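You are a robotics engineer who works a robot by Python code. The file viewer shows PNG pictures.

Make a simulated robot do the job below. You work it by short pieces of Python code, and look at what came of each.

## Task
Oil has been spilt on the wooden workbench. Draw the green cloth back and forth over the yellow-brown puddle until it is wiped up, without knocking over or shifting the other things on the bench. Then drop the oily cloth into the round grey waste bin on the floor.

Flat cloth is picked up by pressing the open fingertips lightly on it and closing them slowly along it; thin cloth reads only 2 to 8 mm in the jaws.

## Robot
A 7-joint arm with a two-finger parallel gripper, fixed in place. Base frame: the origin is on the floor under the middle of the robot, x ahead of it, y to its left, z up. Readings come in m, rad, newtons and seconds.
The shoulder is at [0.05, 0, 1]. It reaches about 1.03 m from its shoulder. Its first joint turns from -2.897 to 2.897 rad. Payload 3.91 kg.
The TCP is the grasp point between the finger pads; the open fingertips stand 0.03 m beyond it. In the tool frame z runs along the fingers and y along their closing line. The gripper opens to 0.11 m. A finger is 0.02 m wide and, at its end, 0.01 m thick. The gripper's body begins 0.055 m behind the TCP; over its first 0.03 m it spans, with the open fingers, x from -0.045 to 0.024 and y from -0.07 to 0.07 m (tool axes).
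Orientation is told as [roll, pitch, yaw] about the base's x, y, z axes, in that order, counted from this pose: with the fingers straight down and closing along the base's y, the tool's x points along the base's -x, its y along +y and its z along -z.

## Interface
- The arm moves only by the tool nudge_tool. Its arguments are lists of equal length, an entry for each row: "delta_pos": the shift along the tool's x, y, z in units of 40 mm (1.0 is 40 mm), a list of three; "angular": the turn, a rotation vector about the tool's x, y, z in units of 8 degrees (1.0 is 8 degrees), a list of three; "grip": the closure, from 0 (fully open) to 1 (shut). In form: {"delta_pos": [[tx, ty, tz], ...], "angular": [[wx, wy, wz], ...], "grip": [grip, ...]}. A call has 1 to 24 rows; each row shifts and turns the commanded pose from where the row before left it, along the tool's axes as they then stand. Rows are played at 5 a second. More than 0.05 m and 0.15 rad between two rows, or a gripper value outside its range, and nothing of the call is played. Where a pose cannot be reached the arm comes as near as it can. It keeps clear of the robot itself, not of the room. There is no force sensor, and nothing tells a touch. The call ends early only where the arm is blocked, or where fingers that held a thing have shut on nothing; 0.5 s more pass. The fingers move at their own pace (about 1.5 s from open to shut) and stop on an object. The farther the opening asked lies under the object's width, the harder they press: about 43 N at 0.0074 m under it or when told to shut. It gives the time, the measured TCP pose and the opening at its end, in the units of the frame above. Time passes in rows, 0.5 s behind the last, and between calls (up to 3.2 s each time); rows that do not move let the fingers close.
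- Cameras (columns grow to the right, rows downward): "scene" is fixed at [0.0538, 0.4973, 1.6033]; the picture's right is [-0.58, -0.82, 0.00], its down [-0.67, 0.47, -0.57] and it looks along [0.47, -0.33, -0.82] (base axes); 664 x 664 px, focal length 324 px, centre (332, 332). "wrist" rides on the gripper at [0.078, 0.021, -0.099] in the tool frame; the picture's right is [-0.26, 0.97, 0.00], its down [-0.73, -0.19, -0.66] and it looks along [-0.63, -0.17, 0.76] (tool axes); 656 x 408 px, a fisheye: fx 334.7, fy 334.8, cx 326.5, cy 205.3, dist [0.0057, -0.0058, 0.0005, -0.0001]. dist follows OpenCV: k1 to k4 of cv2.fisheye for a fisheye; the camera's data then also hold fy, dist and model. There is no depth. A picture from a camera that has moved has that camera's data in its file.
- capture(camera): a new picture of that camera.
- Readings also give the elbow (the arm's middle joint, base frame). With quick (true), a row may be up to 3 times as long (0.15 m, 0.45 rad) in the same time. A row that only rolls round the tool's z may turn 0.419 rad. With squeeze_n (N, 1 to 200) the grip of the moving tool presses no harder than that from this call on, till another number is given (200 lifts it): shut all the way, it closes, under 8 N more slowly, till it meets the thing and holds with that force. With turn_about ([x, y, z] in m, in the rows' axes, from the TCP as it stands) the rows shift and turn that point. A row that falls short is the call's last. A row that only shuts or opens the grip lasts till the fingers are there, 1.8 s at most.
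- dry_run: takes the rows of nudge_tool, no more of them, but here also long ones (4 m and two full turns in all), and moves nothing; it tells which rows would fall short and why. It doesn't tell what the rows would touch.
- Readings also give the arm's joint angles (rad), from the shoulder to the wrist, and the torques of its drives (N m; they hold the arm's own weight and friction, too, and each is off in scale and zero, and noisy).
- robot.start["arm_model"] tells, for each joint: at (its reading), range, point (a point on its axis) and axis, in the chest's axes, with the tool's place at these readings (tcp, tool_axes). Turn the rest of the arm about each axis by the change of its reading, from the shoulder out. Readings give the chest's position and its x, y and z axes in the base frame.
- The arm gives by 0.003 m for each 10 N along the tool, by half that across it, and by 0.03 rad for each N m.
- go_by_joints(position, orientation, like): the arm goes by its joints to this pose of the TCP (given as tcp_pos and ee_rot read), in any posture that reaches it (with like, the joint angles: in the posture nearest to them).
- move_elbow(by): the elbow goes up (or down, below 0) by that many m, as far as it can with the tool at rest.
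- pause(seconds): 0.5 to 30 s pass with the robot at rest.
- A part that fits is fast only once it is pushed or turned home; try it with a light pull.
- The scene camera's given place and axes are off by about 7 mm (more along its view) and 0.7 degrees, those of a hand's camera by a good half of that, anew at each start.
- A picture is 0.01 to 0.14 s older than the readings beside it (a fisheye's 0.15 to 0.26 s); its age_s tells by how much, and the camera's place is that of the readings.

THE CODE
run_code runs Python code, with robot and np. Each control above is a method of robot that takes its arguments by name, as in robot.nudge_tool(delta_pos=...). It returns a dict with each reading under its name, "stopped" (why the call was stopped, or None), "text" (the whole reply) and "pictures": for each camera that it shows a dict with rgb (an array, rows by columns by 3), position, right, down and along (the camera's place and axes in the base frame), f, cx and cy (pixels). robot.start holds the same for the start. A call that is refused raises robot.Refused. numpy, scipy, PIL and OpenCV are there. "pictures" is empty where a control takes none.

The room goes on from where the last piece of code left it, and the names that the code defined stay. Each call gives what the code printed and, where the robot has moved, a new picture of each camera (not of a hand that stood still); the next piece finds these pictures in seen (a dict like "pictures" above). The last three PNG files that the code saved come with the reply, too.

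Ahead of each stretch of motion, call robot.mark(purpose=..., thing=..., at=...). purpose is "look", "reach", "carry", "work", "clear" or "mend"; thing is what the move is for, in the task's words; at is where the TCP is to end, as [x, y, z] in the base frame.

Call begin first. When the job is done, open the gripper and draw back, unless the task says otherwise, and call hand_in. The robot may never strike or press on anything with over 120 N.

Request:
begin()

```text
The code runs in /workdir/runs/start0.
t: 0.0
tcp_pos: [0.4377, 0.0169, 1.1451]
ee_rot: [0.0, -0.001, 0.0]
finger_gap: 0.1101
joint angles: [0.007, -0.112, 0.044, 1.957, 0.005, 1.297, 0.035]
joint torques: [-0.29, -9.37, -0.01, -9.17, -0.01, 0.07, -0.12]
elbow: [0.0401, 0.0006, 1.4223]
chest position: [0.0004, -0.0005, 0.9992]
chest axes: [[1.0, 0.0004, 0.0], [-0.0004, 1.0, 0.0], [0.0, 0.0, 1.0]]
at 0 s; pictures: scene, wrist
```

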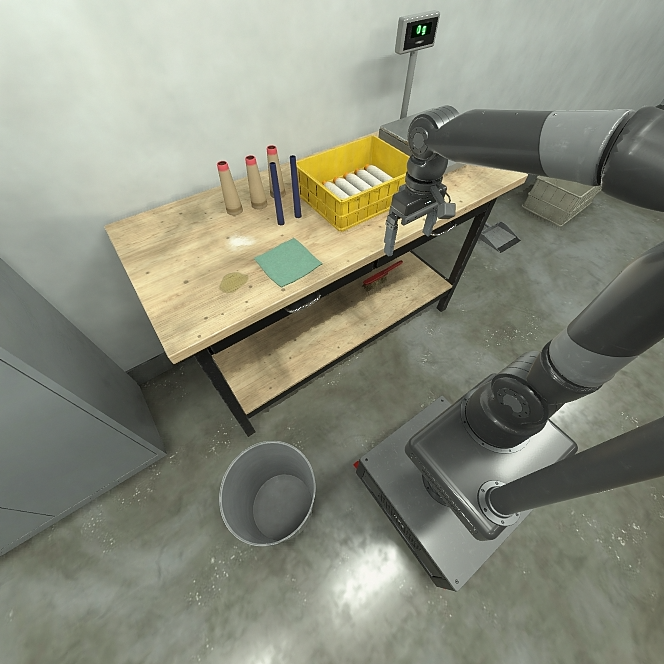

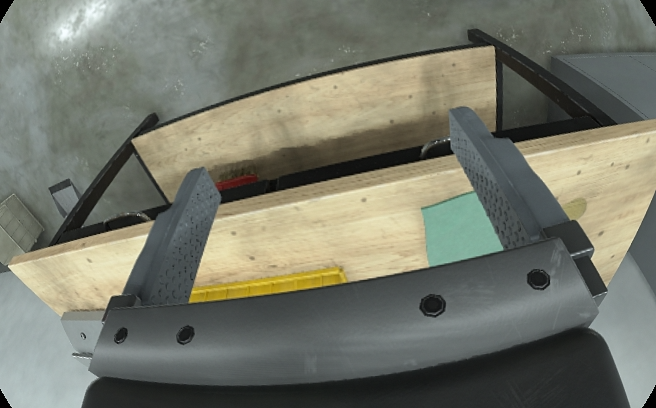

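```python
from PIL import Image
import cv2
s=robot.start
print(s.keys())
for k,v in s.items():
    if k not in('pictures',): print(k, v)
for c,p in s['pictures'].items():
    print(c,{k:v for k,v in p.items() if k!='rgb'})
sc=s['pictures']['scene']; wr=s['pictures']['wrist']
def crop(p,box,k,name):
    im=Image.fromarray(np.asarray(p['rgb']).astype(np.uint8)).crop(box)
    im.resize((im.width*k,im.height*k),Image.BICUBIC).save(name)
crop(sc,(190,130,350,320),6,'a.png')
crop(wr,(0,0,656,408),2,'b.png')
crop(sc,(80,100,560,580),2,'c.png')
```

```text
dict_keys(['stopped', 'text', 't', 'tcp_pos', 'ee_rot', 'finger_gap', 'joint angles', 'joint torques', 'elbow', 'chest position', 'chest axes', 'pictures', 'arm_model'])
stopped None
text t: 0.0
tcp_pos: [0.4377, 0.0169, 1.1451]
ee_rot: [0.0, -0.001, 0.0]
finger_gap: 0.1101
joint angles: [0.007, -0.112, 0.044, 1.957, 0.005, 1.297, 0.035]
joint torques: [-0.29, -9.37, -0.01, -9.17, -0.01, 0.07, -0.12]
elbow: [0.0401, 0.0006, 1.4223]
chest position: [0.0004, -0.0005, 0.9992]
chest axes: [[1.0, 0.0004, 0.0], [-0.0004, 1.0, 0.0], [0.0, 0.0, 1.0]]
t 0.0
tcp_pos [0.4377, 0.0169, 1.1451]
ee_rot [0.0, -0.001, 0.0]
finger_gap 0.1101
joint angles [0.007, -0.112, 0.044, 1.957, 0.005, 1.297, 0.035]
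joint torques [-0.29, -9.37, -0.01, -9.17, -0.01, 0.07, -0.12]
elbow [0.0401, 0.0006, 1.4223]
chest position [0.0004, -0.0005, 0.9992]
chest axes [[1.0, 0.0004, 0.0], [-0.0004, 1.0, 0.0], [0.0, 0.0, 1.0]]
arm_model {'at': [0.00681, -0.11205, 0.04416, 1.95634, 0.00506, 1.29713, 0.03543], 'range': [[-2.86234, 2.86234], [-1.46608, 2.05949], [-2.56563, 2.56563], [0.03491, 2.56563], [-2.86234, 2.86234], [-2.00713, 2.00713], [-3.00197, 3.00197]], 'point': [[0.05, 0.0, -0.1798], [0.05, 0.0, 0.0002], [0.0359, 0.0001, 0.1254], [0.0423, 0.0018, 0.422], [0.1761, 0.0067, 0.4256], [0.4379, 0.0161, 0.3521], [0.4379, 0.0161, 0.2821]], 'axis': [[0.0, 0.0, -1.0], [0.0069, 1.0, 0.0], [-0.1119, 0.0007, 0.9937], [-0.037, 0.9993, -0.0049], [0.9622, 0.0343, -0.2702], [-0.0356, 0.9994, 0.0], [0.0001, 0.0, -1.0]], 'slides': [False, False, False, False, False, False, False], 'tcp': [0.4379, 0.0161, 0.1471], 'tool_axes': [[-1.0, -0.0003, -0.0001], [-0.0003, 1.0, 0.0], [0.0001, 0.0, -1.0]]}
scene {'position': array([0.0538, 0.4973, 1.6033]), 'right': array([-0.5754, -0.8179,  0.    ]), 'down': array([-0.6713,  0.4723, -0.5712]), 'along': array([ 0.4672, -0.3287, -0.8208]), 'f': 324.1, 'cx': 332.0, 'cy': 332.0, 'age_s': 0.083}
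wrist {'position': array([0.3587, 0.0395, 1.2454]), 'right': array([0.2593, 0.9658, 0.001 ]), 'down': array([ 0.7288, -0.1963,  0.6559]), 'along': array([ 0.6336, -0.1693, -0.7548]), 'f': 334.7, 'cx': 326.5, 'cy': 205.3, 'fy': 334.8, 'dist': array([ 0.0057, -0.0058,  0.0005, -0.0001]), 'model': 'fisheye', 'age_s': 0.165}
at 0 s; pictures: a.png, b.png, c.png
```

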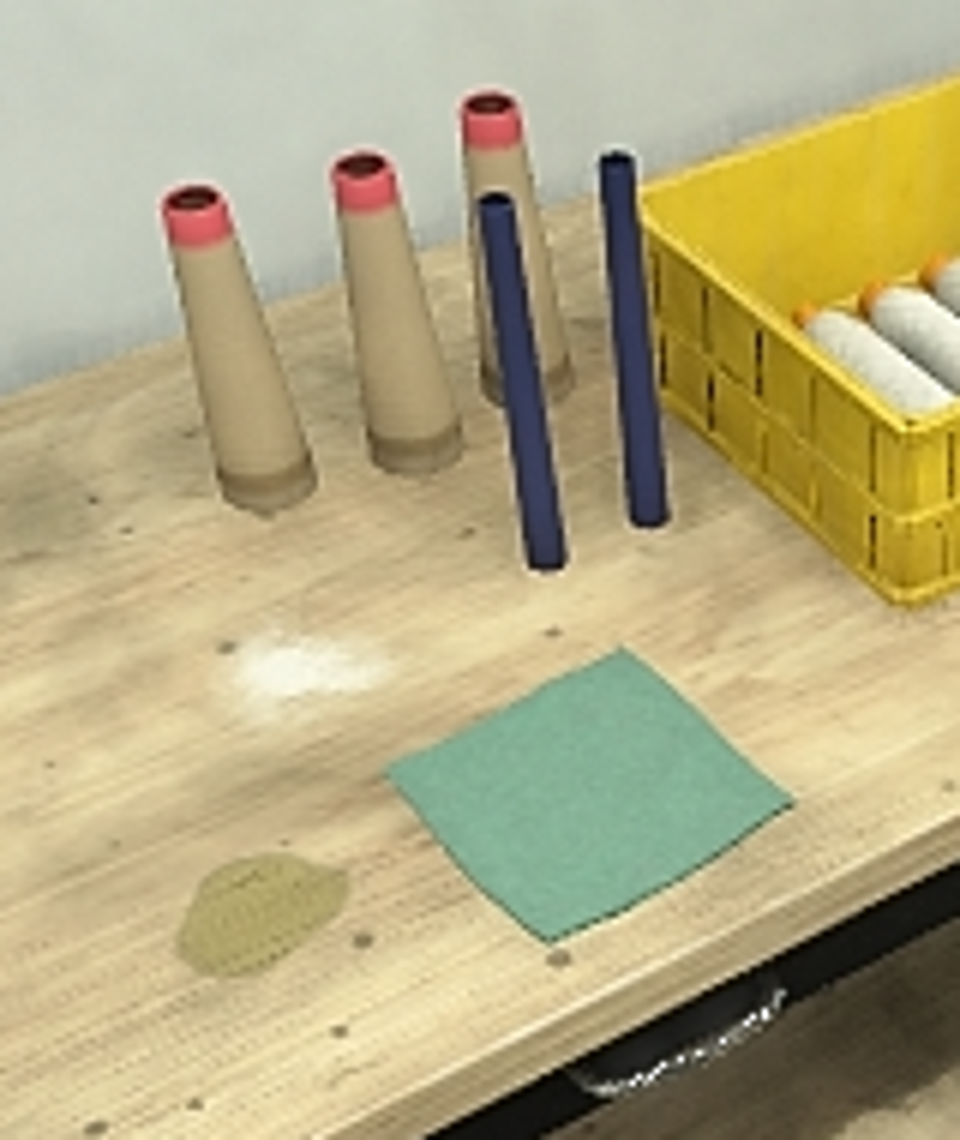

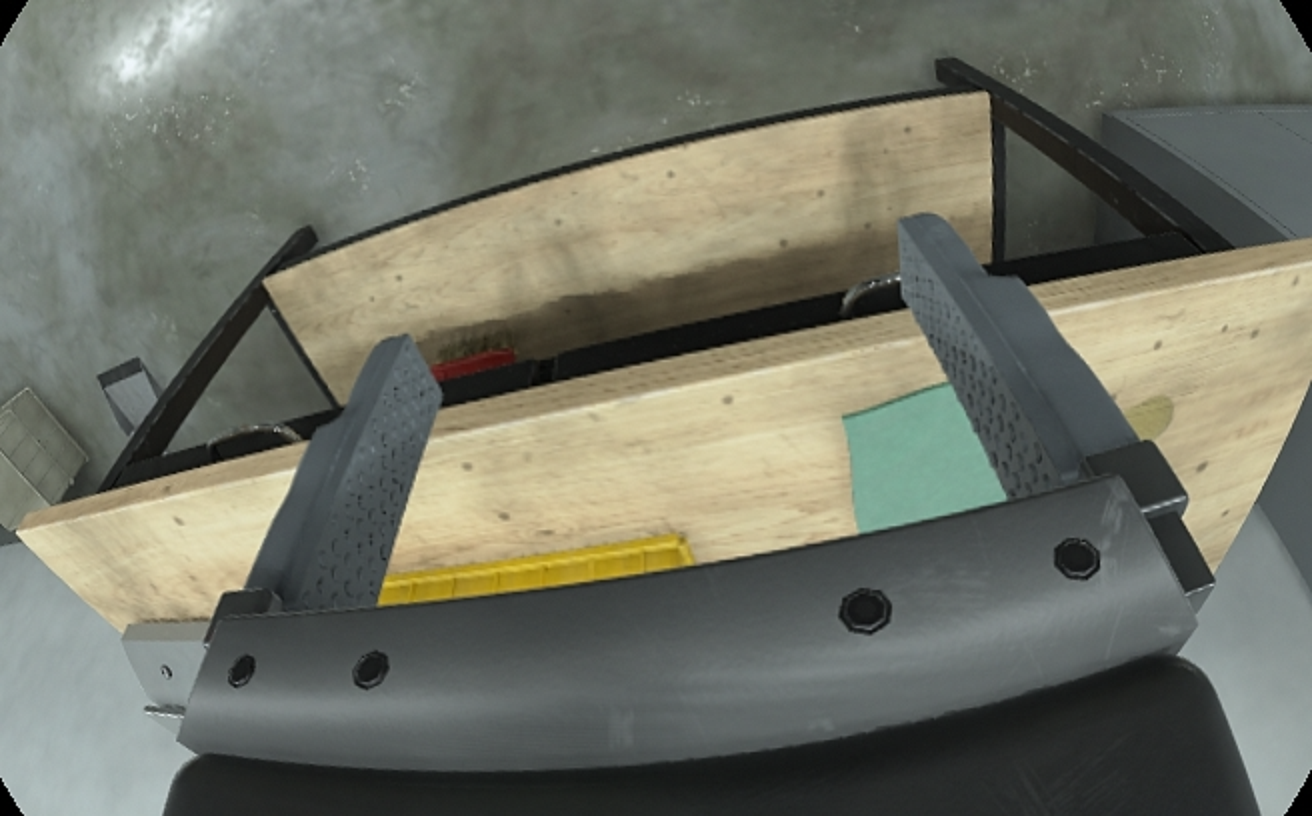

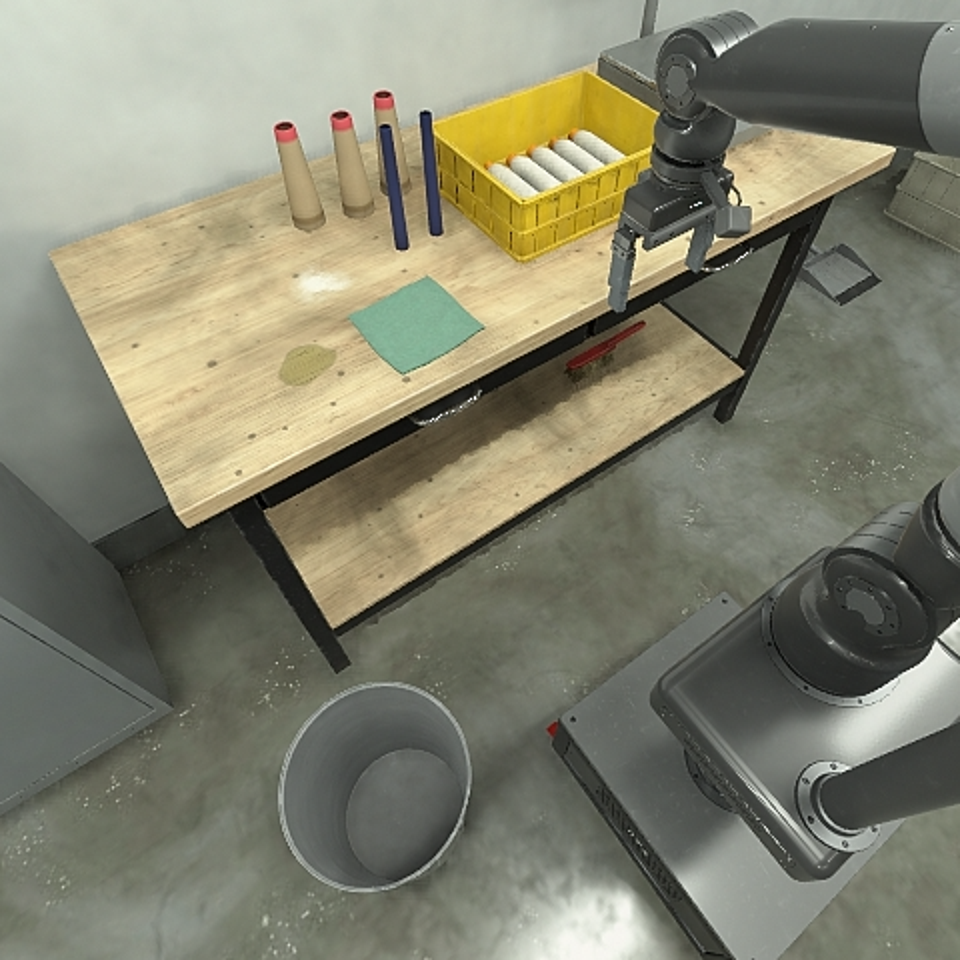

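```python
def ray(p,u,v):
    if p.get('model')=='fisheye':
        K=np.array([[p['f'],0,p['cx']],[0,p['fy'],p['cy']],[0,0,1]])
        xd=(u-p['cx'])/p['f']; yd=(v-p['cy'])/p['fy']; td=np.hypot(xd,yd); k=p['dist']; t=td
        for i in range(20): t=td/(1+k[0]*t**2+k[1]*t**4+k[2]*t**6+k[3]*t**8)
        d=np.array([xd/td*np.sin(t),yd/td*np.sin(t),np.cos(t)])
    else:
        d=np.array([(u-p['cx'])/p['f'],(v-p['cy'])/p['f'],1])
    d=d[0]*np.array(p['right'])+d[1]*np.array(p['down'])+d[2]*np.array(p['along'])
    return np.array(p['position']),d/np.linalg.norm(d)
def proj(p,X):
    X=np.asarray(X,float)-p['position']
    x=X@p['right'];y=X@p['down'];z=X@p['along']
    if p.get('model')=='fisheye':
        r=np.hypot(x,y)+1e-12;t=np.arctan2(r,z);k=p['dist']
        td=t*(1+k[0]*t**2+k[1]*t**4+k[2]*t**6+k[3]*t**8)
        return np.stack([p['cx']+p['f']*td*x/r,p['cy']+p['fy']*td*y/r],-1)
    return np.stack([p['cx']+p['f']*x/z,p['cy']+p['f']*y/z],-1)
def onz(p,u,v,z):
    o,d=ray(p,u,v); return o+d*(z-o[2])/d[2]
def tri(obs):
    A=np.zeros((3,3));b=np.zeros(3);rs=[ray(*o) for o in obs]
    for o,d in rs:
        M=np.eye(3)-np.outer(d,d);A+=M;b+=M@o
    X=np.linalg.solve(A,b)
    return X,[np.linalg.norm(np.cross(X-o,d)) for o,d in rs]
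np.set_printoptions(precision=4,suppress=True)
S=lambda a,b:(sc,190+a/6-.5,130+b/6-.5)
W=lambda a,b:(wr,a/2-.5,b/2-.5)
for n,o in dict(clothc=[S(793,802),W(843,417)],k1=[S(339,1031),W(1158,345)],k2=[S(195,1105),W(1225,328)],k3=[S(96,1128),W(1254,333)],k4=[S(948,786),W(727,400)],tc=[(sc,527.5,174),W(18,530)],crate=[S(900,605),W(683,537)]).items():
    print(n,*tri(o))
def ortho(p,z,xr=(0.4,1.15),yr=(-0.2,0.85),res=0.001):
    xs=np.arange(xr[1],xr[0],-res); ys=np.arange(yr[1],yr[0],-res)
    Y,X=np.meshgrid(ys,xs)
    uv=proj(p,np.stack([X,Y,np.full_like(X,z)],-1)).astype(np.float32)
    return cv2.remap(np.asarray(p['rgb']).astype(np.uint8),uv[...,0],uv[...,1],cv2.INTER_CUBIC)
```

```text
clothc [0.6892 0.0902 0.8974] [np.float64(0.001143208546854866), np.float64(0.0011432085468548597)]
k1 [0.6821 0.3537 0.9002] [np.float64(0.0012436114060230853), np.float64(0.0012436114060228889)]
k2 [0.6797 0.4278 0.9008] [np.float64(0.0013172291529963), np.float64(0.0013172291529964268)]
k3 [0.6935 0.4702 0.9003] [np.float64(0.0011409565547955455), np.float64(0.0011409565547955418)]
k4 [0.6594 0.0116 0.889 ] [np.float64(0.001024541949046763), np.float64(0.0010245419490467087)]
tc [ 0.5908 -0.7671  0.9512] [np.float64(0.0007342630610743931), np.float64(0.0007342630610745771)]
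crate [ 0.7883 -0.0503  0.8969] [np.float64(0.0021359055216338477), np.float64(0.0021359055216335675)]
at 0 s; pictures: none, as the robot has not moved
```

```python
Z=0.898
for n,(a,b) in dict(c1=(793,802),c2=(623,647),c3=(385,773),c4=(549,942),pl=(177,940),pr=(348,880),pt=(265,852),pb=(235,978),pc=(260,913),blue1=(546,565),blue2=(650,520),cone1=(267,490),cone2=(415,450),crate=(900,605),white=(300,675)).items():
    print(n,onz(*S(a,b),Z))
for uv in [(104.5,227),(170,358),(300,288)]: print(uv,onz(sc,*uv,Z))
Image.fromarray(ortho(sc,Z,xr=(0.5,1.3))).save('a.png')
Image.fromarray(ortho(wr,Z,xr=(0.5,1.3))).save('b.png')
crop(sc,(200,420,340,560),7,'c.png')
```

```text
c1 [0.6871 0.091  0.898 ]
c2 [0.8432 0.0992 0.898 ]
c3 [0.8284 0.254  0.898 ]
c4 [0.6747 0.2437 0.898 ]
pl [0.7808 0.3922 0.898 ]
pr [0.7693 0.3051 0.898 ]
pt [0.8114 0.3307 0.898 ]
pb [0.7415 0.3795 0.898 ]
pc [0.774  0.3511 0.898 ]
blue1 [0.9306 0.098  0.898 ]
blue2 [0.932  0.0269 0.898 ]
cone1 [1.0882 0.1985 0.898 ]
cone2 [1.0731 0.1075 0.898 ]
crate [ 0.7842 -0.0477  0.898 ]
white [0.9249 0.2561 0.898 ]
(104.5, 227) [1.2615 0.5998 0.898 ]
(170, 358) [0.6243 0.5933 0.898 ]
(300, 288) [0.6375 0.2012 0.898 ]
at 0 s; pictures: a.png, b.png, c.png
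```

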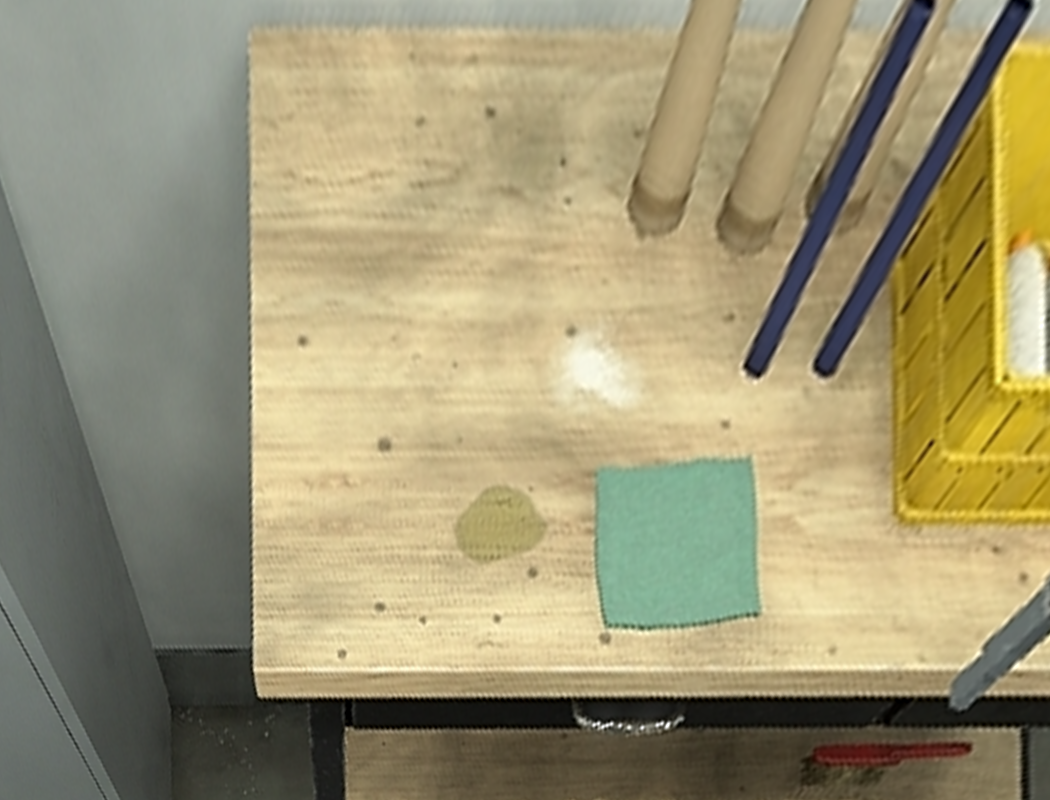

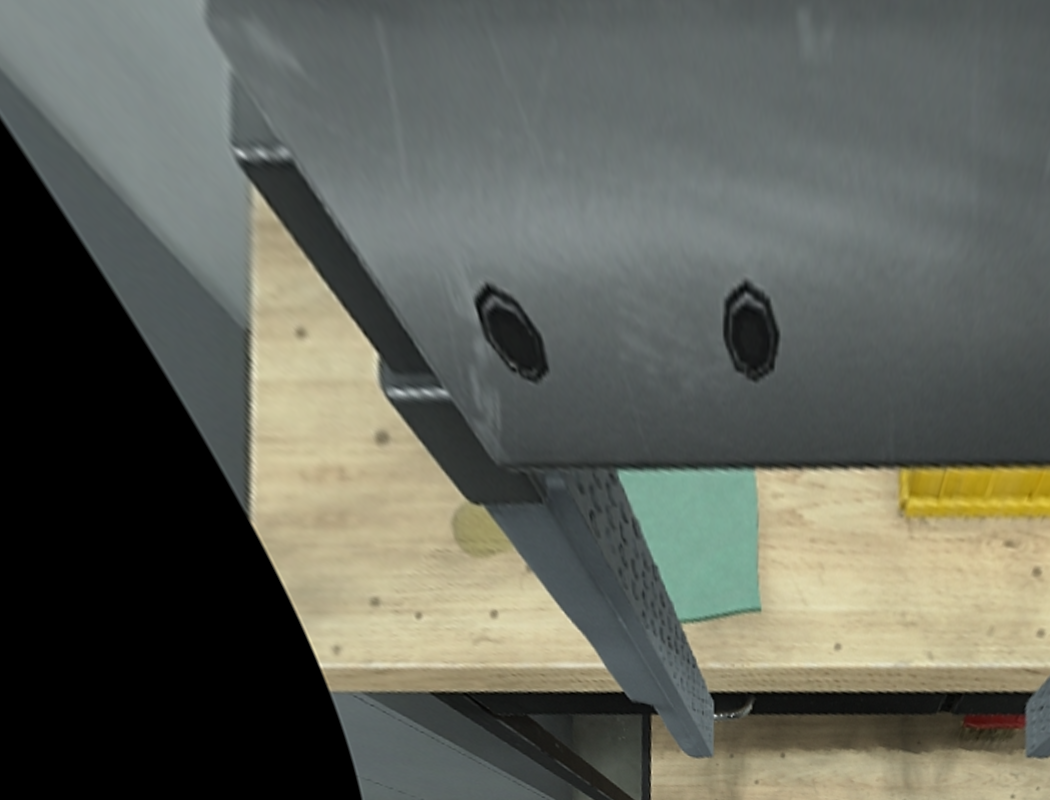

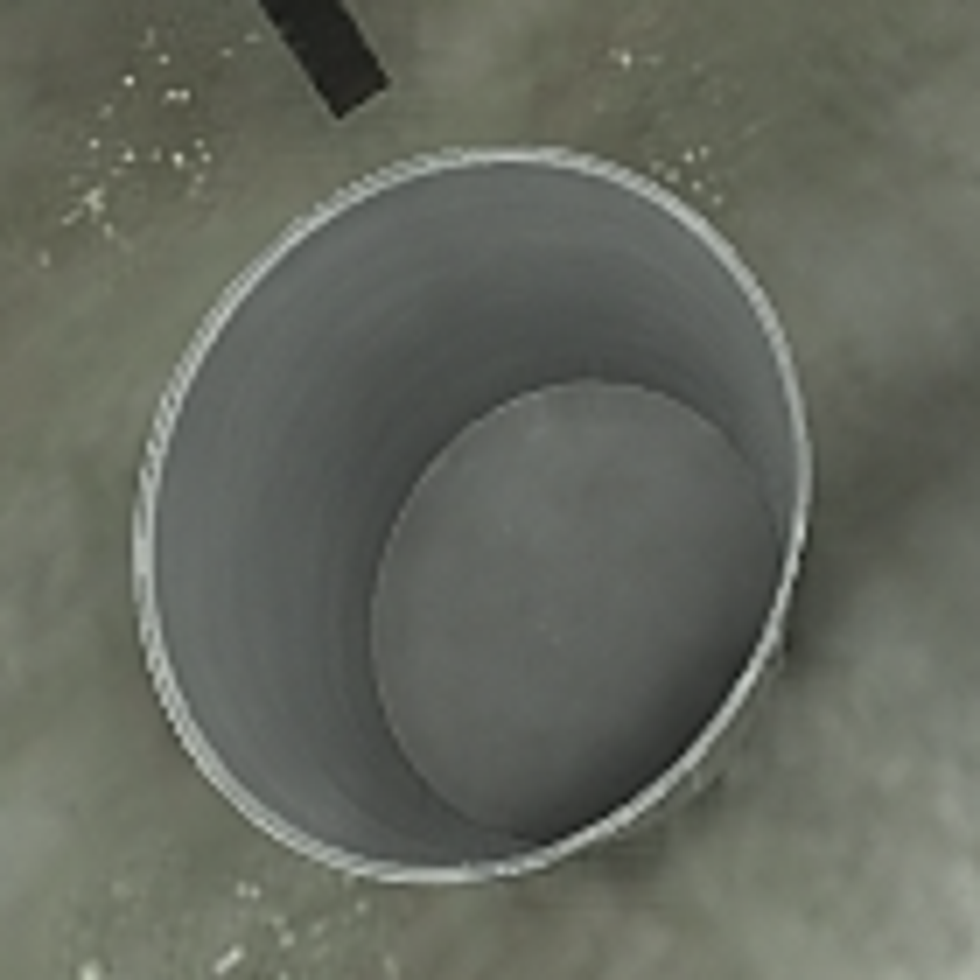

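```python
from scipy.spatial.transform import Rotation as Rot, Slerp
B=lambda a,b:(sc,200+a/7-.5,420+b/7-.5)
rim=[(510,153),(660,195),(765,315),(803,480),(770,635),(680,775),(550,857),(420,877),(260,815),(165,670),(143,540),(175,385),(270,255),(380,180)]
bot=[(595,379),(690,403),(760,480),(500,405),(420,475),(372,620),(395,740),(460,812)]
def circ(P):
    P=np.array(P)[:,:2];A=np.c_[2*P,np.ones(len(P))];c=np.linalg.lstsq(A,(P**2).sum(1),rcond=None)[0]
    r=np.sqrt(c[2]+c[0]**2+c[1]**2);return c[:2],r,np.std(np.linalg.norm(P-c[:2],axis=1))
print('bot',circ([onz(*B(*q),0.005) for q in bot]))
for z in (0.25,0.3,0.35,0.4,0.45): print(z,circ([onz(*B(*q),z) for q in rim]))
R0=np.diag([-1.,1,-1])
def RR(r,p,y,deg=True): return Rot.from_euler('xyz',[r,p,y],degrees=deg).as_matrix()@R0
cmd=dict(p=np.array(s['tcp_pos']),R=RR(*s['ee_rot'],deg=False),g=0.0)
def rows(poses,c=None):
    c=c or cmd
    p,R=c['p'],c['R'];dp=[];an=[];gr=[]
    for (q,Q,g) in poses:
        dp.append((R.T@(np.array(q)-p)/0.04).tolist())
        an.append((Rot.from_matrix(R.T@Q).as_rotvec()/np.radians(8)).tolist())
        gr.append(float(g));p,R=np.array(q),Q
    return dict(delta_pos=dp,angular=an,grip=gr)
Rg=RR(0,-20,5);Rw=RR(0,-20,20)
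test=[((0.735,0.171,0.99),Rg,.3),((0.75,0.172,0.93),Rg,.3),((0.79,0.27,0.93),Rw,1),((0.745,0.42,0.93),Rw,1),((0.78,0.43,0.93),Rw,1),((0.82,0.30,0.93),Rw,1),((0.72,0.35,1.08),Rw,1),((0.3,0.57,1.0),RR(0,0,60),1),((0.27,0.57,0.6),RR(0,0,60),1)]
print(robot.dry_run(**rows(test))['text'])
crop(sc,(370,170,470,270),9,'a.png')
```

```text
bot (array([0.3334, 0.5667]), np.float64(0.1292445735597094), np.float64(0.0005655494296858181))
0.25 (array([0.3708, 0.5745]), np.float64(0.17823046372257925), np.float64(0.0011411793320197875))
0.3 (array([0.3591, 0.5717]), np.float64(0.17164543218032685), np.float64(0.0010990164955452183))
0.35 (array([0.3474, 0.5688]), np.float64(0.16506040063807637), np.float64(0.0010568536590707047))
0.4 (array([0.3357, 0.566 ]), np.float64(0.15847536909582516), np.float64(0.0010146908225961621))
0.45 (array([0.324 , 0.5631]), np.float64(0.15189033755357303), np.float64(0.0009725279861216357))
every row is in reach
at 0 s; pictures: scene, wrist, a.png
```

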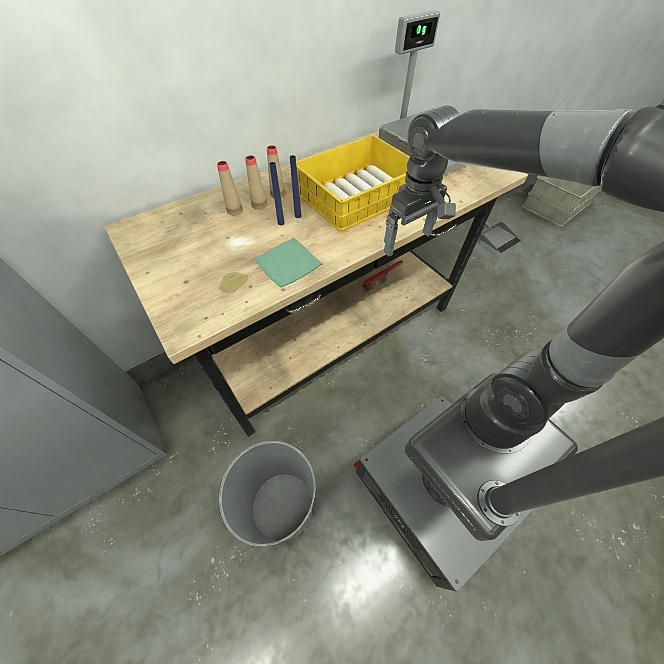

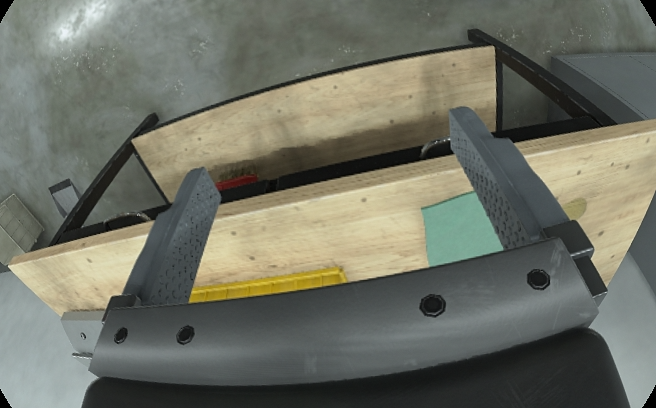

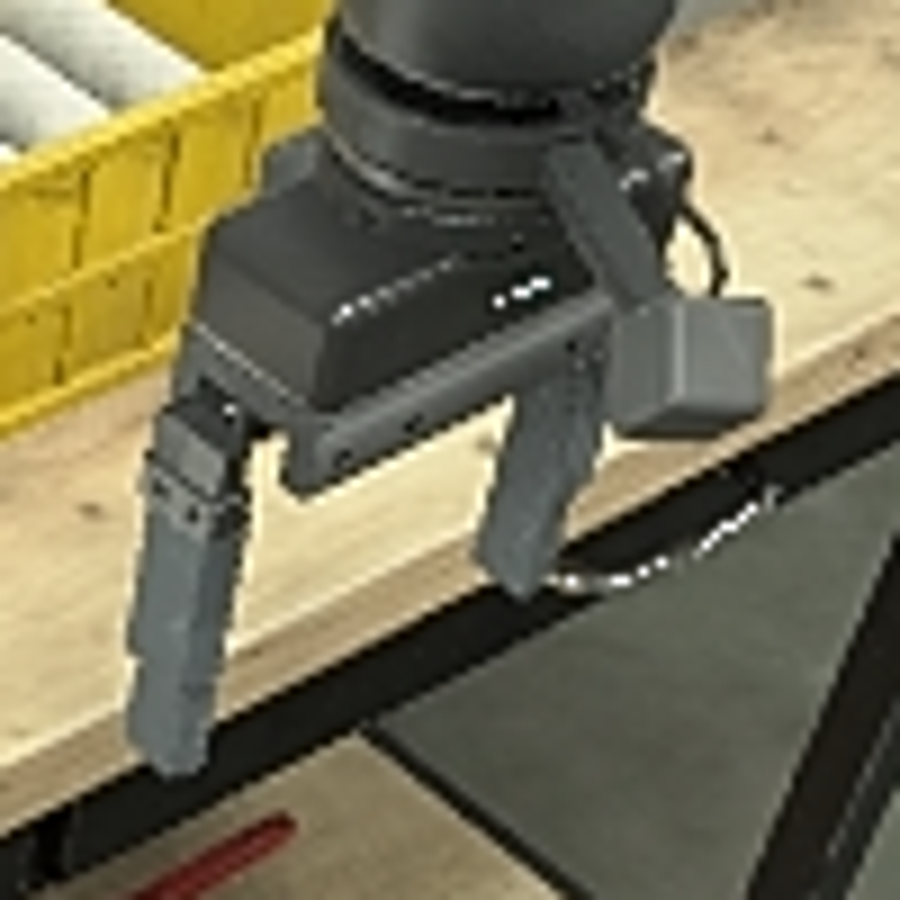

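```python
def ease(n):
    t=np.arange(1,n+1)/n
    return 0.5*(t+ (3*t**2-2*t**3))
def line(q,Q,g,n,c=None,e=True):
    c=c or cmd
    sl=Slerp([0,1],Rot.from_matrix([c['R'],Q]))
    ts=ease(n) if e else np.arange(1,n+1)/n
    return [(c['p']+(np.array(q)-c['p'])*t,sl(min(t,1)).as_matrix(),c['g']+(g-c['g'])*min(t,1)) for t in ts]
def last(ps): return dict(p=np.array(ps[-1][0]),R=ps[-1][1],g=ps[-1][2])
log=[]
def play(ps):
    r=robot.nudge_tool(**rows(ps))
    cmd.update(last(ps)); log.append((dict(cmd),r))
    print(r['text']); print('stopped',r['stopped'],'cmd',cmd['p'],'err',np.array(r['tcp_pos'])-cmd['p'])
    return r
pre=(0.738,0.171,0.985)
robot.mark(purpose='reach',thing='green cloth',at=list(pre))
r=play(line(pre,Rg,0.32,12))
```

```text
t: 3.5
tcp_pos: [0.7371, 0.1709, 0.9849]
ee_rot: [0.0, -0.353, 0.086]
finger_gap: 0.0753
joint angles: [-0.199, 0.585, 0.093, 1.471, -0.168, 0.745, 0.283]
joint torques: [0.06, -25.7, 0.8, -8.86, 0.02, -0.3, -0.17]
elbow: [0.3094, 0.0586, 1.328]
joints allow a turn about the tool's z of: [3.491, -3.84]
chest position: [0.0005, -0.0005, 0.9992]
chest axes: [[1.0, 0.0004, 0.0], [-0.0004, 1.0, 0.0], [0.0, 0.0, 1.0]]
stopped None cmd [0.738 0.171 0.985] err [-0.0009 -0.0001 -0.0001]
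at 4 s; pictures: scene, wrist
```

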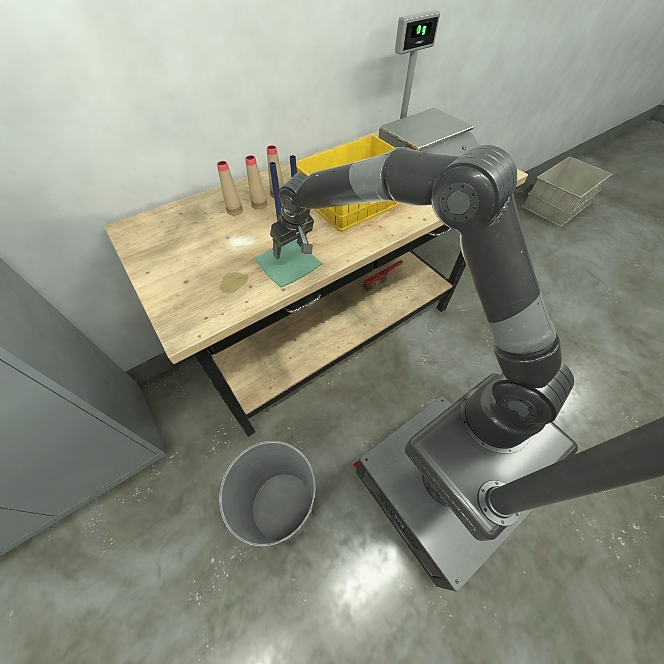

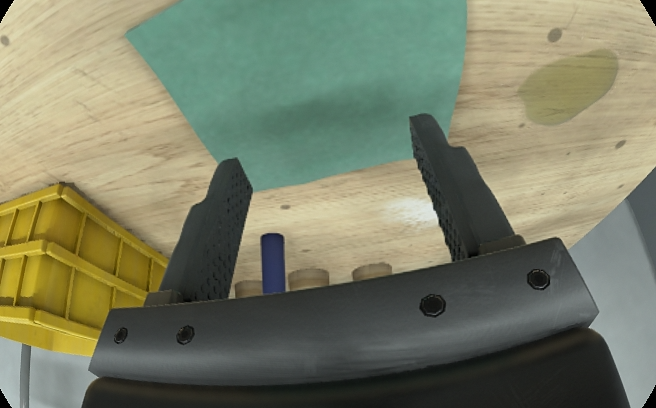

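```python
w1=seen['wrist'];s1=seen['scene']
print({k:v for k,v in w1.items() if k!='rgb'})
crop(w1,(0,0,656,408),2,'b.png')
for n,o in dict(clothc=[S(793,802),W(843,417),(w1,125.5,34)],k5=[S(362,940),(w1,554.5,35)],k6=[S(553,632),(w1,285,207)],crate=[S(900,605),W(683,537),(w1,63,183)],k7=[(sc,185.5,281.3),W(1202,467),(w1,620,144)]).items():
    print(n,*tri(o))
    if len(o)==3: print('   w-w',tri(o[1:])[0],' s-w1',tri([o[0],o[2]])[0])
Image.fromarray(np.hstack([ortho(w1,Z,xr=(0.6,1.0),yr=(-0.1,0.55)),ortho(sc,Z,xr=(0.6,1.0),yr=(-0.1,0.55))])).save('a.png')
# fingertip check
P=np.array(r['tcp_pos']);Rm=RR(*r['ee_rot'],deg=False)
for sy in(-1,1):
    for sx in(-1,1):
        print(sx,sy,proj(w1,P+Rm@np.array([sx*0.01,sy*0.0753/2,0.03])),proj(s1,P+Rm@np.array([sx*0.01,sy*0.0753/2,0.03])))
```

```text
{'position': array([0.6267, 0.1839, 1.051 ]), 'right': array([0.1564, 0.9837, 0.0889]), 'down': array([ 0.4738, -0.1537,  0.8671]), 'along': array([ 0.8666, -0.0935, -0.4901]), 'f': 334.7, 'cx': 326.5, 'cy': 205.3, 'fy': 334.8, 'dist': array([ 0.0057, -0.0058,  0.0005, -0.0001]), 'model': 'fisheye', 'age_s': 0.176}
clothc [0.6839 0.0899 0.9037] [np.float64(0.00386458103683774), np.float64(0.0008850969410476928), np.float64(0.0031499552216196344)]
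   w-w [0.6825 0.0886 0.9068]  s-w1 [0.6818 0.092  0.9064]
k5 [0.7279 0.3188 0.9011] [np.float64(0.001634451827994671), np.float64(0.0016344518279946979)]
k6 [0.8704 0.1246 0.906 ] [np.float64(0.0037832190701082135), np.float64(0.0037832190701082946)]
crate [ 0.7729 -0.0446  0.9098] [np.float64(0.005050274451242472), np.float64(0.0033763682567819844), np.float64(0.0025271577128352847)]
   w-w [ 0.7723 -0.0472  0.9107]  s-w1 [ 0.7614 -0.0307  0.9199]
k7 [0.8562 0.465  0.9014] [np.float64(0.0024978436246328524), np.float64(0.0014769808276012195), np.float64(0.0017979398083036403)]
   w-w [0.8503 0.4579 0.9067]  s-w1 [0.8552 0.4654 0.9017]
-1 -1 [255.943  189.1594] [295.4706 239.8246]
1 -1 [240.1472 156.7961] [299.393  244.8209]
-1 1 [407.0405 156.6921] [274.7242 250.7177]
1 1 [401.4046 119.1944] [278.7059 255.8892]
at 4 s; pictures: b.png, a.png
```

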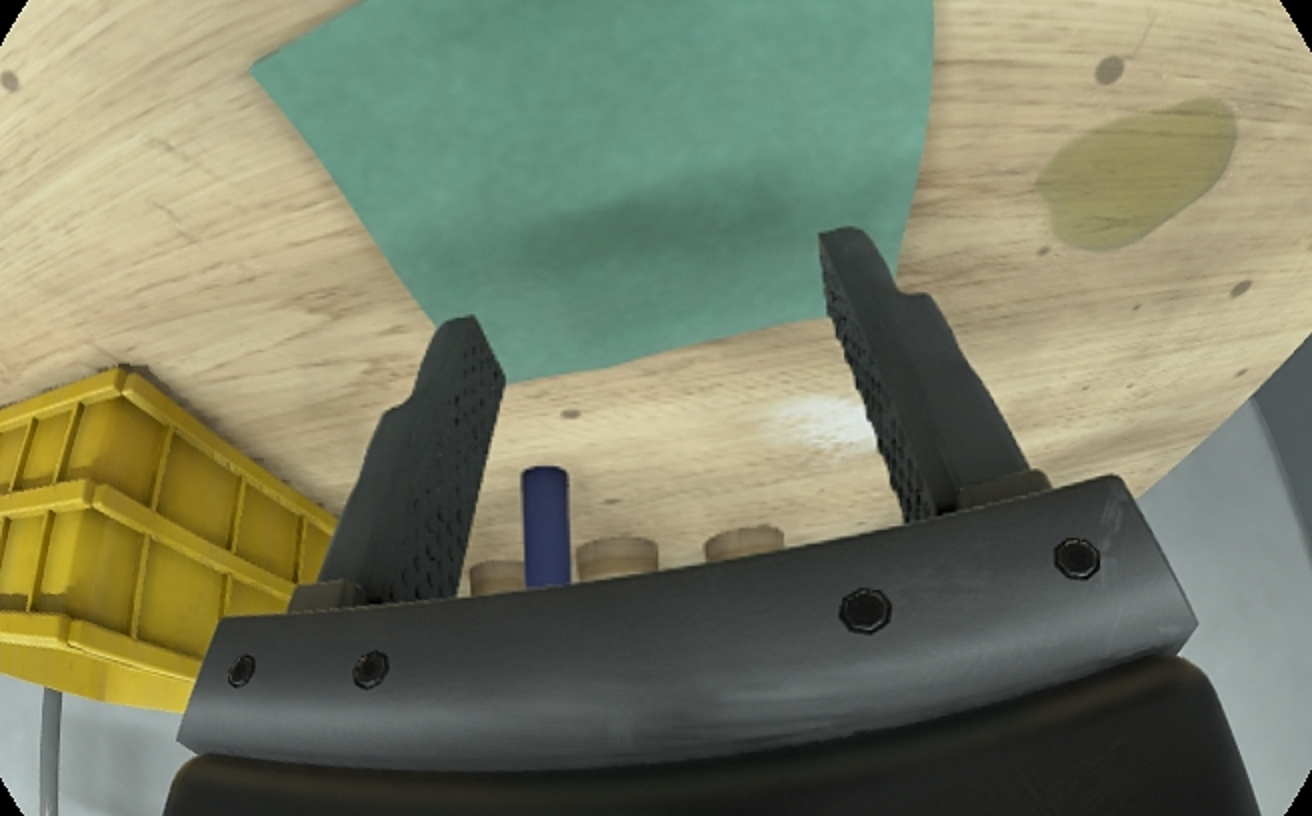

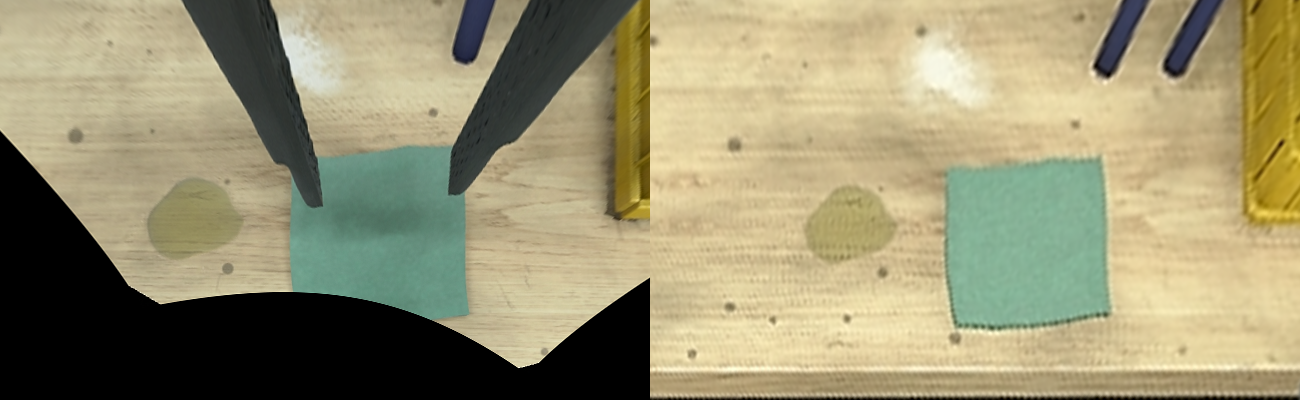

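```python
from scipy.optimize import least_squares
def blob(p,u,v,rad):
    g=np.asarray(p['rgb']).astype(float).mean(2)
    for it in range(3):
        x0,y0=int(round(u)),int(round(v))
        xs=np.arange(max(0,x0-rad),min(g.shape[1],x0+rad+1));ys=np.arange(max(0,y0-rad),min(g.shape[0],y0+rad+1))
        w=g[np.ix_(ys,xs)];b=np.percentile(w,70);w=np.clip(b-w-0.4*(b-w.min()),0,None)
        u=(w.sum(0)*xs).sum()/w.sum();v=(w.sum(1)*ys).sum()/w.sum()
    return (p,u,v)
K={ 'k1':[blob(*S(339,1031),3),blob(*W(1158,345),4)],
 'k2':[blob(*S(195,1105),3),blob(*W(1225,328),4)],
 'k3':[blob(*S(96,1128),3),blob(*W(1254,333),4)],
 'k4':[blob(*S(948,786),2),blob(*W(727,400),4),blob(w1,4.5,40,7)],
 'k5':[blob(*S(362,940),3),blob(w1,554.5,35,10)],
 'k6':[blob(*S(553,632),3),blob(w1,285,207,6)],
 'k7':[blob(sc,185.5,281.3,3),blob(*W(1202,467),4),blob(w1,620,144,7)]}
for k,o in K.items(): print(k,[(round(a[1],1),round(a[2],1)) for a in o])
def adj(p,e):
    q=dict(p);A=np.array([p['right'],p['down'],p['along']]).T
    q['position']=p['position']+A@e[:3];A=A@Rot.from_rotvec(e[3:6]).as_matrix()
    q['right'],q['down'],q['along']=A.T;return q
tips=[(wr,s,-1,1,(203.3,167.3)),(wr,s,-1,-1,(220.5,197)),(wr,s,1,1,(448.8,109)),(w1,r,-1,1,(236,157.3)),(w1,r,-1,-1,(252.5,189)),(w1,r,1,1,(409,116.8))]
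def res(x):
    es,ew,z,off=x[:6],x[6:12],x[12],x[13:16];out=[]
    for i,(k,o) in enumerate(K.items()):
        X=np.r_[x[16+2*i:18+2*i],z]
        for p,u,v in o:
            out+=list((proj(adj(p,ew if p.get('model') else es),X)-[u,v])/0.6)
    for p,rd,sy,sx,uv in tips:
        X=np.array(rd['tcp_pos'])+RR(*rd['ee_rot'],deg=False)@np.array([sx*(0.01+off[0]),sy*(rd['finger_gap']/2+off[1]),0.03+off[2]])
        out+=list((proj(adj(p,ew),X)-uv)/1.0)
    out+=list(es/np.array([.004,.004,.007,.007,.007,.007]))+list(ew/np.array([.0025,.0025,.004,.004,.004,.004]))+list(off/0.0015)
    return np.array(out)
x0=np.r_[np.zeros(12),0.903,np.zeros(3),np.concatenate([onz(*o[0],0.903)[:2] for o in K.values()])]
f=least_squares(res,x0,x_scale=0.001);C=np.linalg.inv(f.jac.T@f.jac)
print(f.x[:16],np.sqrt(C[12,12]),f.cost);print(res(f.x).round(1))
es,ew,Z=f.x[:6],f.x[6:12],f.x[12]
sca=adj(sc,es)
for n,(a,b) in dict(c1=(793,802),c2=(623,647),c3=(385,773),c4=(549,942),pl=(177,940),pr=(348,880),pt=(265,852),pb=(235,978),pc=(260,913)).items():
    print(n,onz(sca,*S(a,b)[1:],Z))
print(tri([(sca,*S(793,802)[1:]),(adj(wr,ew),*W(843,417)[1:]),(adj(w1,ew),125.5,34)]))
```

```text
k1 [(np.float64(246.1), np.float64(301.4)), (np.float64(578.4), np.float64(172.4))]
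k2 [(np.float64(221.9), np.float64(313.7)), (np.float64(611.8), np.float64(164.1))]
k3 [(np.float64(205.6), np.float64(317.6)), (np.float64(626.9), np.float64(166.4))]
k4 [(np.float64(347.6), np.float64(260.6)), (np.float64(363.5), np.float64(199.7)), (np.float64(4.4), np.float64(40.1))]
k5 [(np.float64(250.0), np.float64(286.4)), (np.float64(554.4), np.float64(34.9))]
k6 [(np.float64(281.7), np.float64(235.0)), (np.float64(285.1), np.float64(206.6))]
k7 [(np.float64(185.6), np.float64(281.6)), (np.float64(600.4), np.float64(233.1)), (np.float64(620.0), np.float64(143.7))]
[ 0.0004 -0.0005 -0.005   0.0045  0.0012  0.0012 -0.0013 -0.0005  0.0047
 -0.003   0.0038  0.0011  0.9019 -0.0004  0.0015 -0.001 ] 0.0019248773142156944 7.537203805058701
[ 0.   0.1  0.   0.1  0.2 -0.   0.2  0.1 -0.   0.2 -0.1  0.1  0.4  0.1
  0.3  0.5 -0.1 -0.1 -0.7 -0.  -0.2 -0.1  0.1 -0.4  0.  -0.1  0.1 -0.
  0.6  0.1 -0.3 -0.1  0.4 -1.5  0.5 -0.9 -0.7 -0.5 -0.2  0.8 -0.7  1.1
  0.5  0.9  0.1 -0.1 -0.7  0.6  0.2  0.2 -0.5 -0.2  1.2 -0.7  1.   0.3
 -0.2  1.  -0.6]
c1 [0.6902 0.0868 0.9019]
c2 [0.8478 0.0945 0.9019]
c3 [0.8326 0.2504 0.9019]
c4 [0.6776 0.2405 0.9019]
pl [0.7843 0.3895 0.9019]
pr [0.7729 0.302  0.9019]
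pt [0.8153 0.3276 0.9019]
pb [0.7448 0.3768 0.9019]
pc [0.7775 0.3482 0.9019]
(array([0.6867, 0.0883, 0.9046]), [np.float64(0.0008826417809417718), np.float64(0.0012407239663197744), np.float64(0.0007150884059768532)])
at 4 s; pictures: none, as the robot has not moved
```

```python
am=s['arm_model']
def fk(q):
    pts=np.array(am['point']);ax=np.array(am['axis']);tcp=np.array(am['tcp']);d=np.array(q)-am['at']
    pts=pts.copy();ax=ax.copy()
    for i in range(7):
        Rr=Rot.from_rotvec(ax[i]*d[i]).as_matrix()
        tcp=pts[i]+Rr@(tcp-pts[i])
        for j in range(i+1,7):
            pts[j]=pts[i]+Rr@(pts[j]-pts[i]);ax[j]=Rr@ax[j]
    J=np.array([np.cross(ax[i],tcp-pts[i]) for i in range(7)])
    return tcp+s['chest position'],J
g0=(0.757,0.169,0.934)
robot.mark(purpose='reach',thing='green cloth',at=list(g0))
ps=line((0.756,0.169,0.941),Rg,0.32,4)
ps+=line(g0,Rg,0.32,3,c=last(ps),e=False)
r=play(ps)
print(fk(r['joint angles']))
```

```text
t: 5.2
tcp_pos: [0.7576, 0.1673, 0.9357]
ee_rot: [0.0, -0.353, 0.086]
finger_gap: 0.0753
joint angles: [-0.194, 0.679, 0.084, 1.438, -0.173, 0.684, 0.278]
joint torques: [-0.36, -27.74, 0.51, -8.56, -0.14, -0.31, -0.07]
elbow: [0.3374, 0.0591, 1.3007]
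joints allow a turn about the tool's z of: [3.491, -3.84]
chest position: [0.0005, -0.0005, 0.9992]
chest axes: [[1.0, 0.0004, -0.0001], [-0.0004, 1.0, 0.0], [0.0001, 0.0, 1.0]]
stopped None cmd [0.757 0.169 0.934] err [ 0.0006 -0.0017  0.0017]
(array([0.7575, 0.1675, 0.9361]), array([[ 0.168 , -0.7071,  0.    ],
       [-0.0621, -0.0122, -0.7262],
       [-0.1384,  0.5893,  0.018 ],
       [-0.3584, -0.0715, -0.4319],
       [-0.0441,  0.1212, -0.0123],
       [-0.1794, -0.0722, -0.0681],
       [-0.    ,  0.    , -0.    ]]))
at 5 s; pictures: scene, wrist
```

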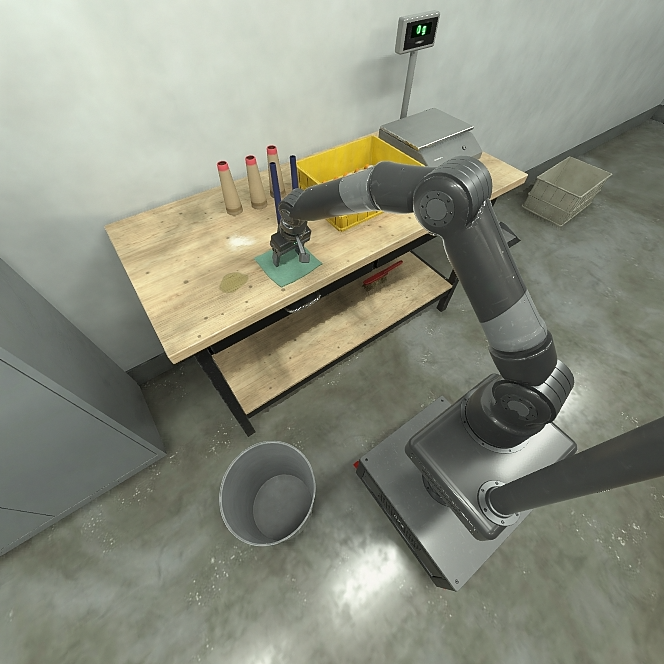

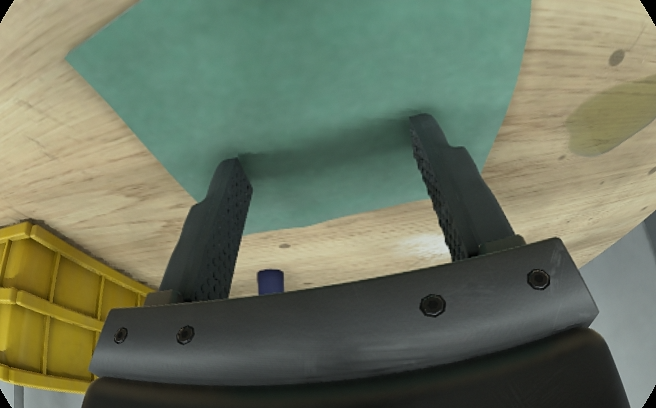

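```python
w2=seen['wrist'];r2=r
K['k5'].append(blob(w2,616.5,57.5,10));K['k6'].append(blob(w2,284.5,245.5,7));K['k7'].append(blob(w2,652,171,5))
f=least_squares(res,f.x,x_scale=0.001);C=np.linalg.inv(f.jac.T@f.jac)
print(f.x[:16],np.sqrt(C[12,12]),f.cost);print(res(f.x).round(1))
es,ew,Z=f.x[:6],f.x[6:12],f.x[12]
print(tri([(adj(sc,es),*S(793,802)[1:]),(adj(wr,ew),*W(843,417)[1:]),(adj(w1,ew),125.5,34),(adj(w2,ew),65.5,58)]))
print(tri([(adj(w1,ew),125.5,34),(adj(w2,ew),65.5,58)]))
print(w2['position'],w1['position'])
crop(w2,(180,70,500,260),4,'a.png')
crop(seen['scene'],(245,215,335,295),10,'b.png')
for i in range(3):
    c=robot.capture(camera='wrist');print(c['text'])
```

```text
[ 0.0001 -0.0004 -0.0092  0.0019  0.0006  0.003  -0.0012 -0.0003  0.0066
  0.0018  0.0023  0.0048  0.8978 -0.0006  0.0011 -0.0004] 0.0016937369364095048 35.304754424141514
[ 0.  -0.1  0.  -0.   0.1 -0.3  0.2 -0.  -0.  -0.1 -0.  -0.1  1.  -0.1
 -1.4  0.8  0.9 -0.8 -1.1  0.5 -0.5 -3.4  0.1  2.8  0.3 -0.   1.1 -2.6
 -0.8  2.9 -0.2  0.1  1.7 -0.1 -1.5 -2.1  0.4  1.8  0.5 -0.9  0.3 -0.7
 -0.6 -1.   0.1  1.1 -0.6  1.1  0.3  0.6  0.  -0.1 -1.3  0.3  0.1  0.4
 -0.5 -0.1  1.6  0.4  0.6  1.2 -0.4  0.7 -0.2]
(array([0.6879, 0.0878, 0.9012]), [np.float64(0.0011495647913400753), np.float64(0.0014037285745996627), np.float64(0.0014067506498159116), np.float64(0.0003585401052617847)])
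(array([0.6899, 0.0834, 0.8964]), [np.float64(0.0006077310461883345), np.float64(0.0006077310461882769)])
[0.6471 0.1817 1.002 ] [0.6267 0.1839 1.051 ]
taken
taken
taken
at 5 s; pictures: a.png, b.png
```

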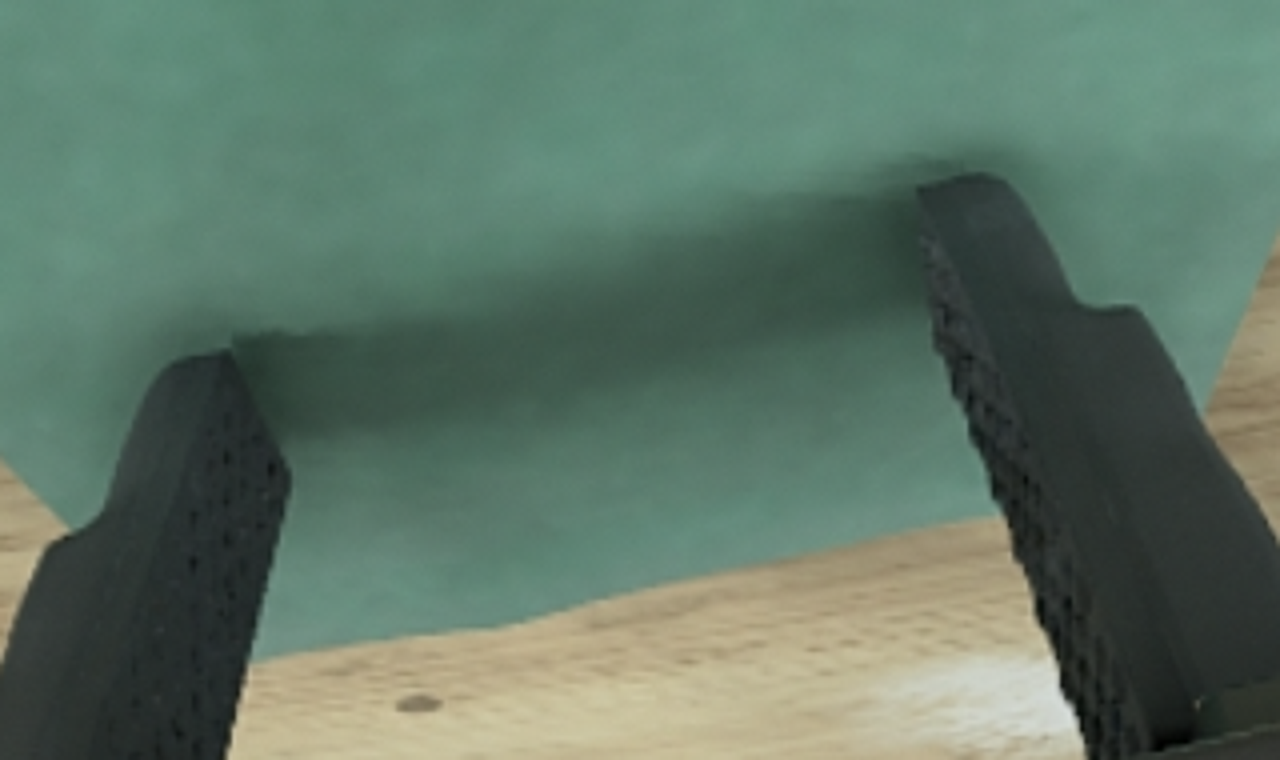

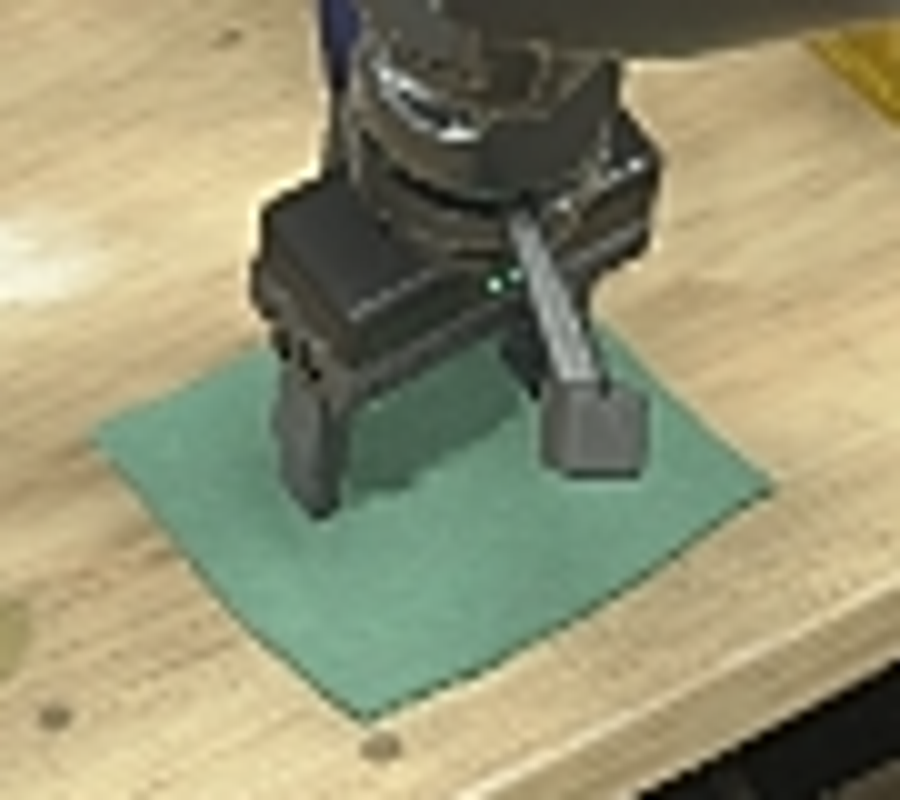

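```python
g1=(0.757,0.169,0.929)
robot.mark(purpose='reach',thing='green cloth',at=list(g1))
r=play(line(g1,Rg,0.32,2,e=False))
```

```text
t: 5.8
tcp_pos: [0.757, 0.1686, 0.9341]
ee_rot: [0.0, -0.353, 0.087]
finger_gap: 0.0753
joint angles: [-0.195, 0.681, 0.082, 1.442, -0.173, 0.677, 0.279]
joint torques: [0.83, -21.9, -0.07, -5.1, -0.15, 0.34, -0.18]
elbow: [0.3387, 0.0659, 1.3025]
joints allow a turn about the tool's z of: [3.491, -3.84]
chest position: [0.0003, -0.0005, 0.9992]
chest axes: [[1.0, 0.0004, 0.0001], [-0.0004, 1.0, 0.0], [-0.0001, 0.0, 1.0]]
stopped None cmd [0.757 0.169 0.929] err [ 0.     -0.0004  0.0051]
at 6 s; pictures: scene, wrist
```

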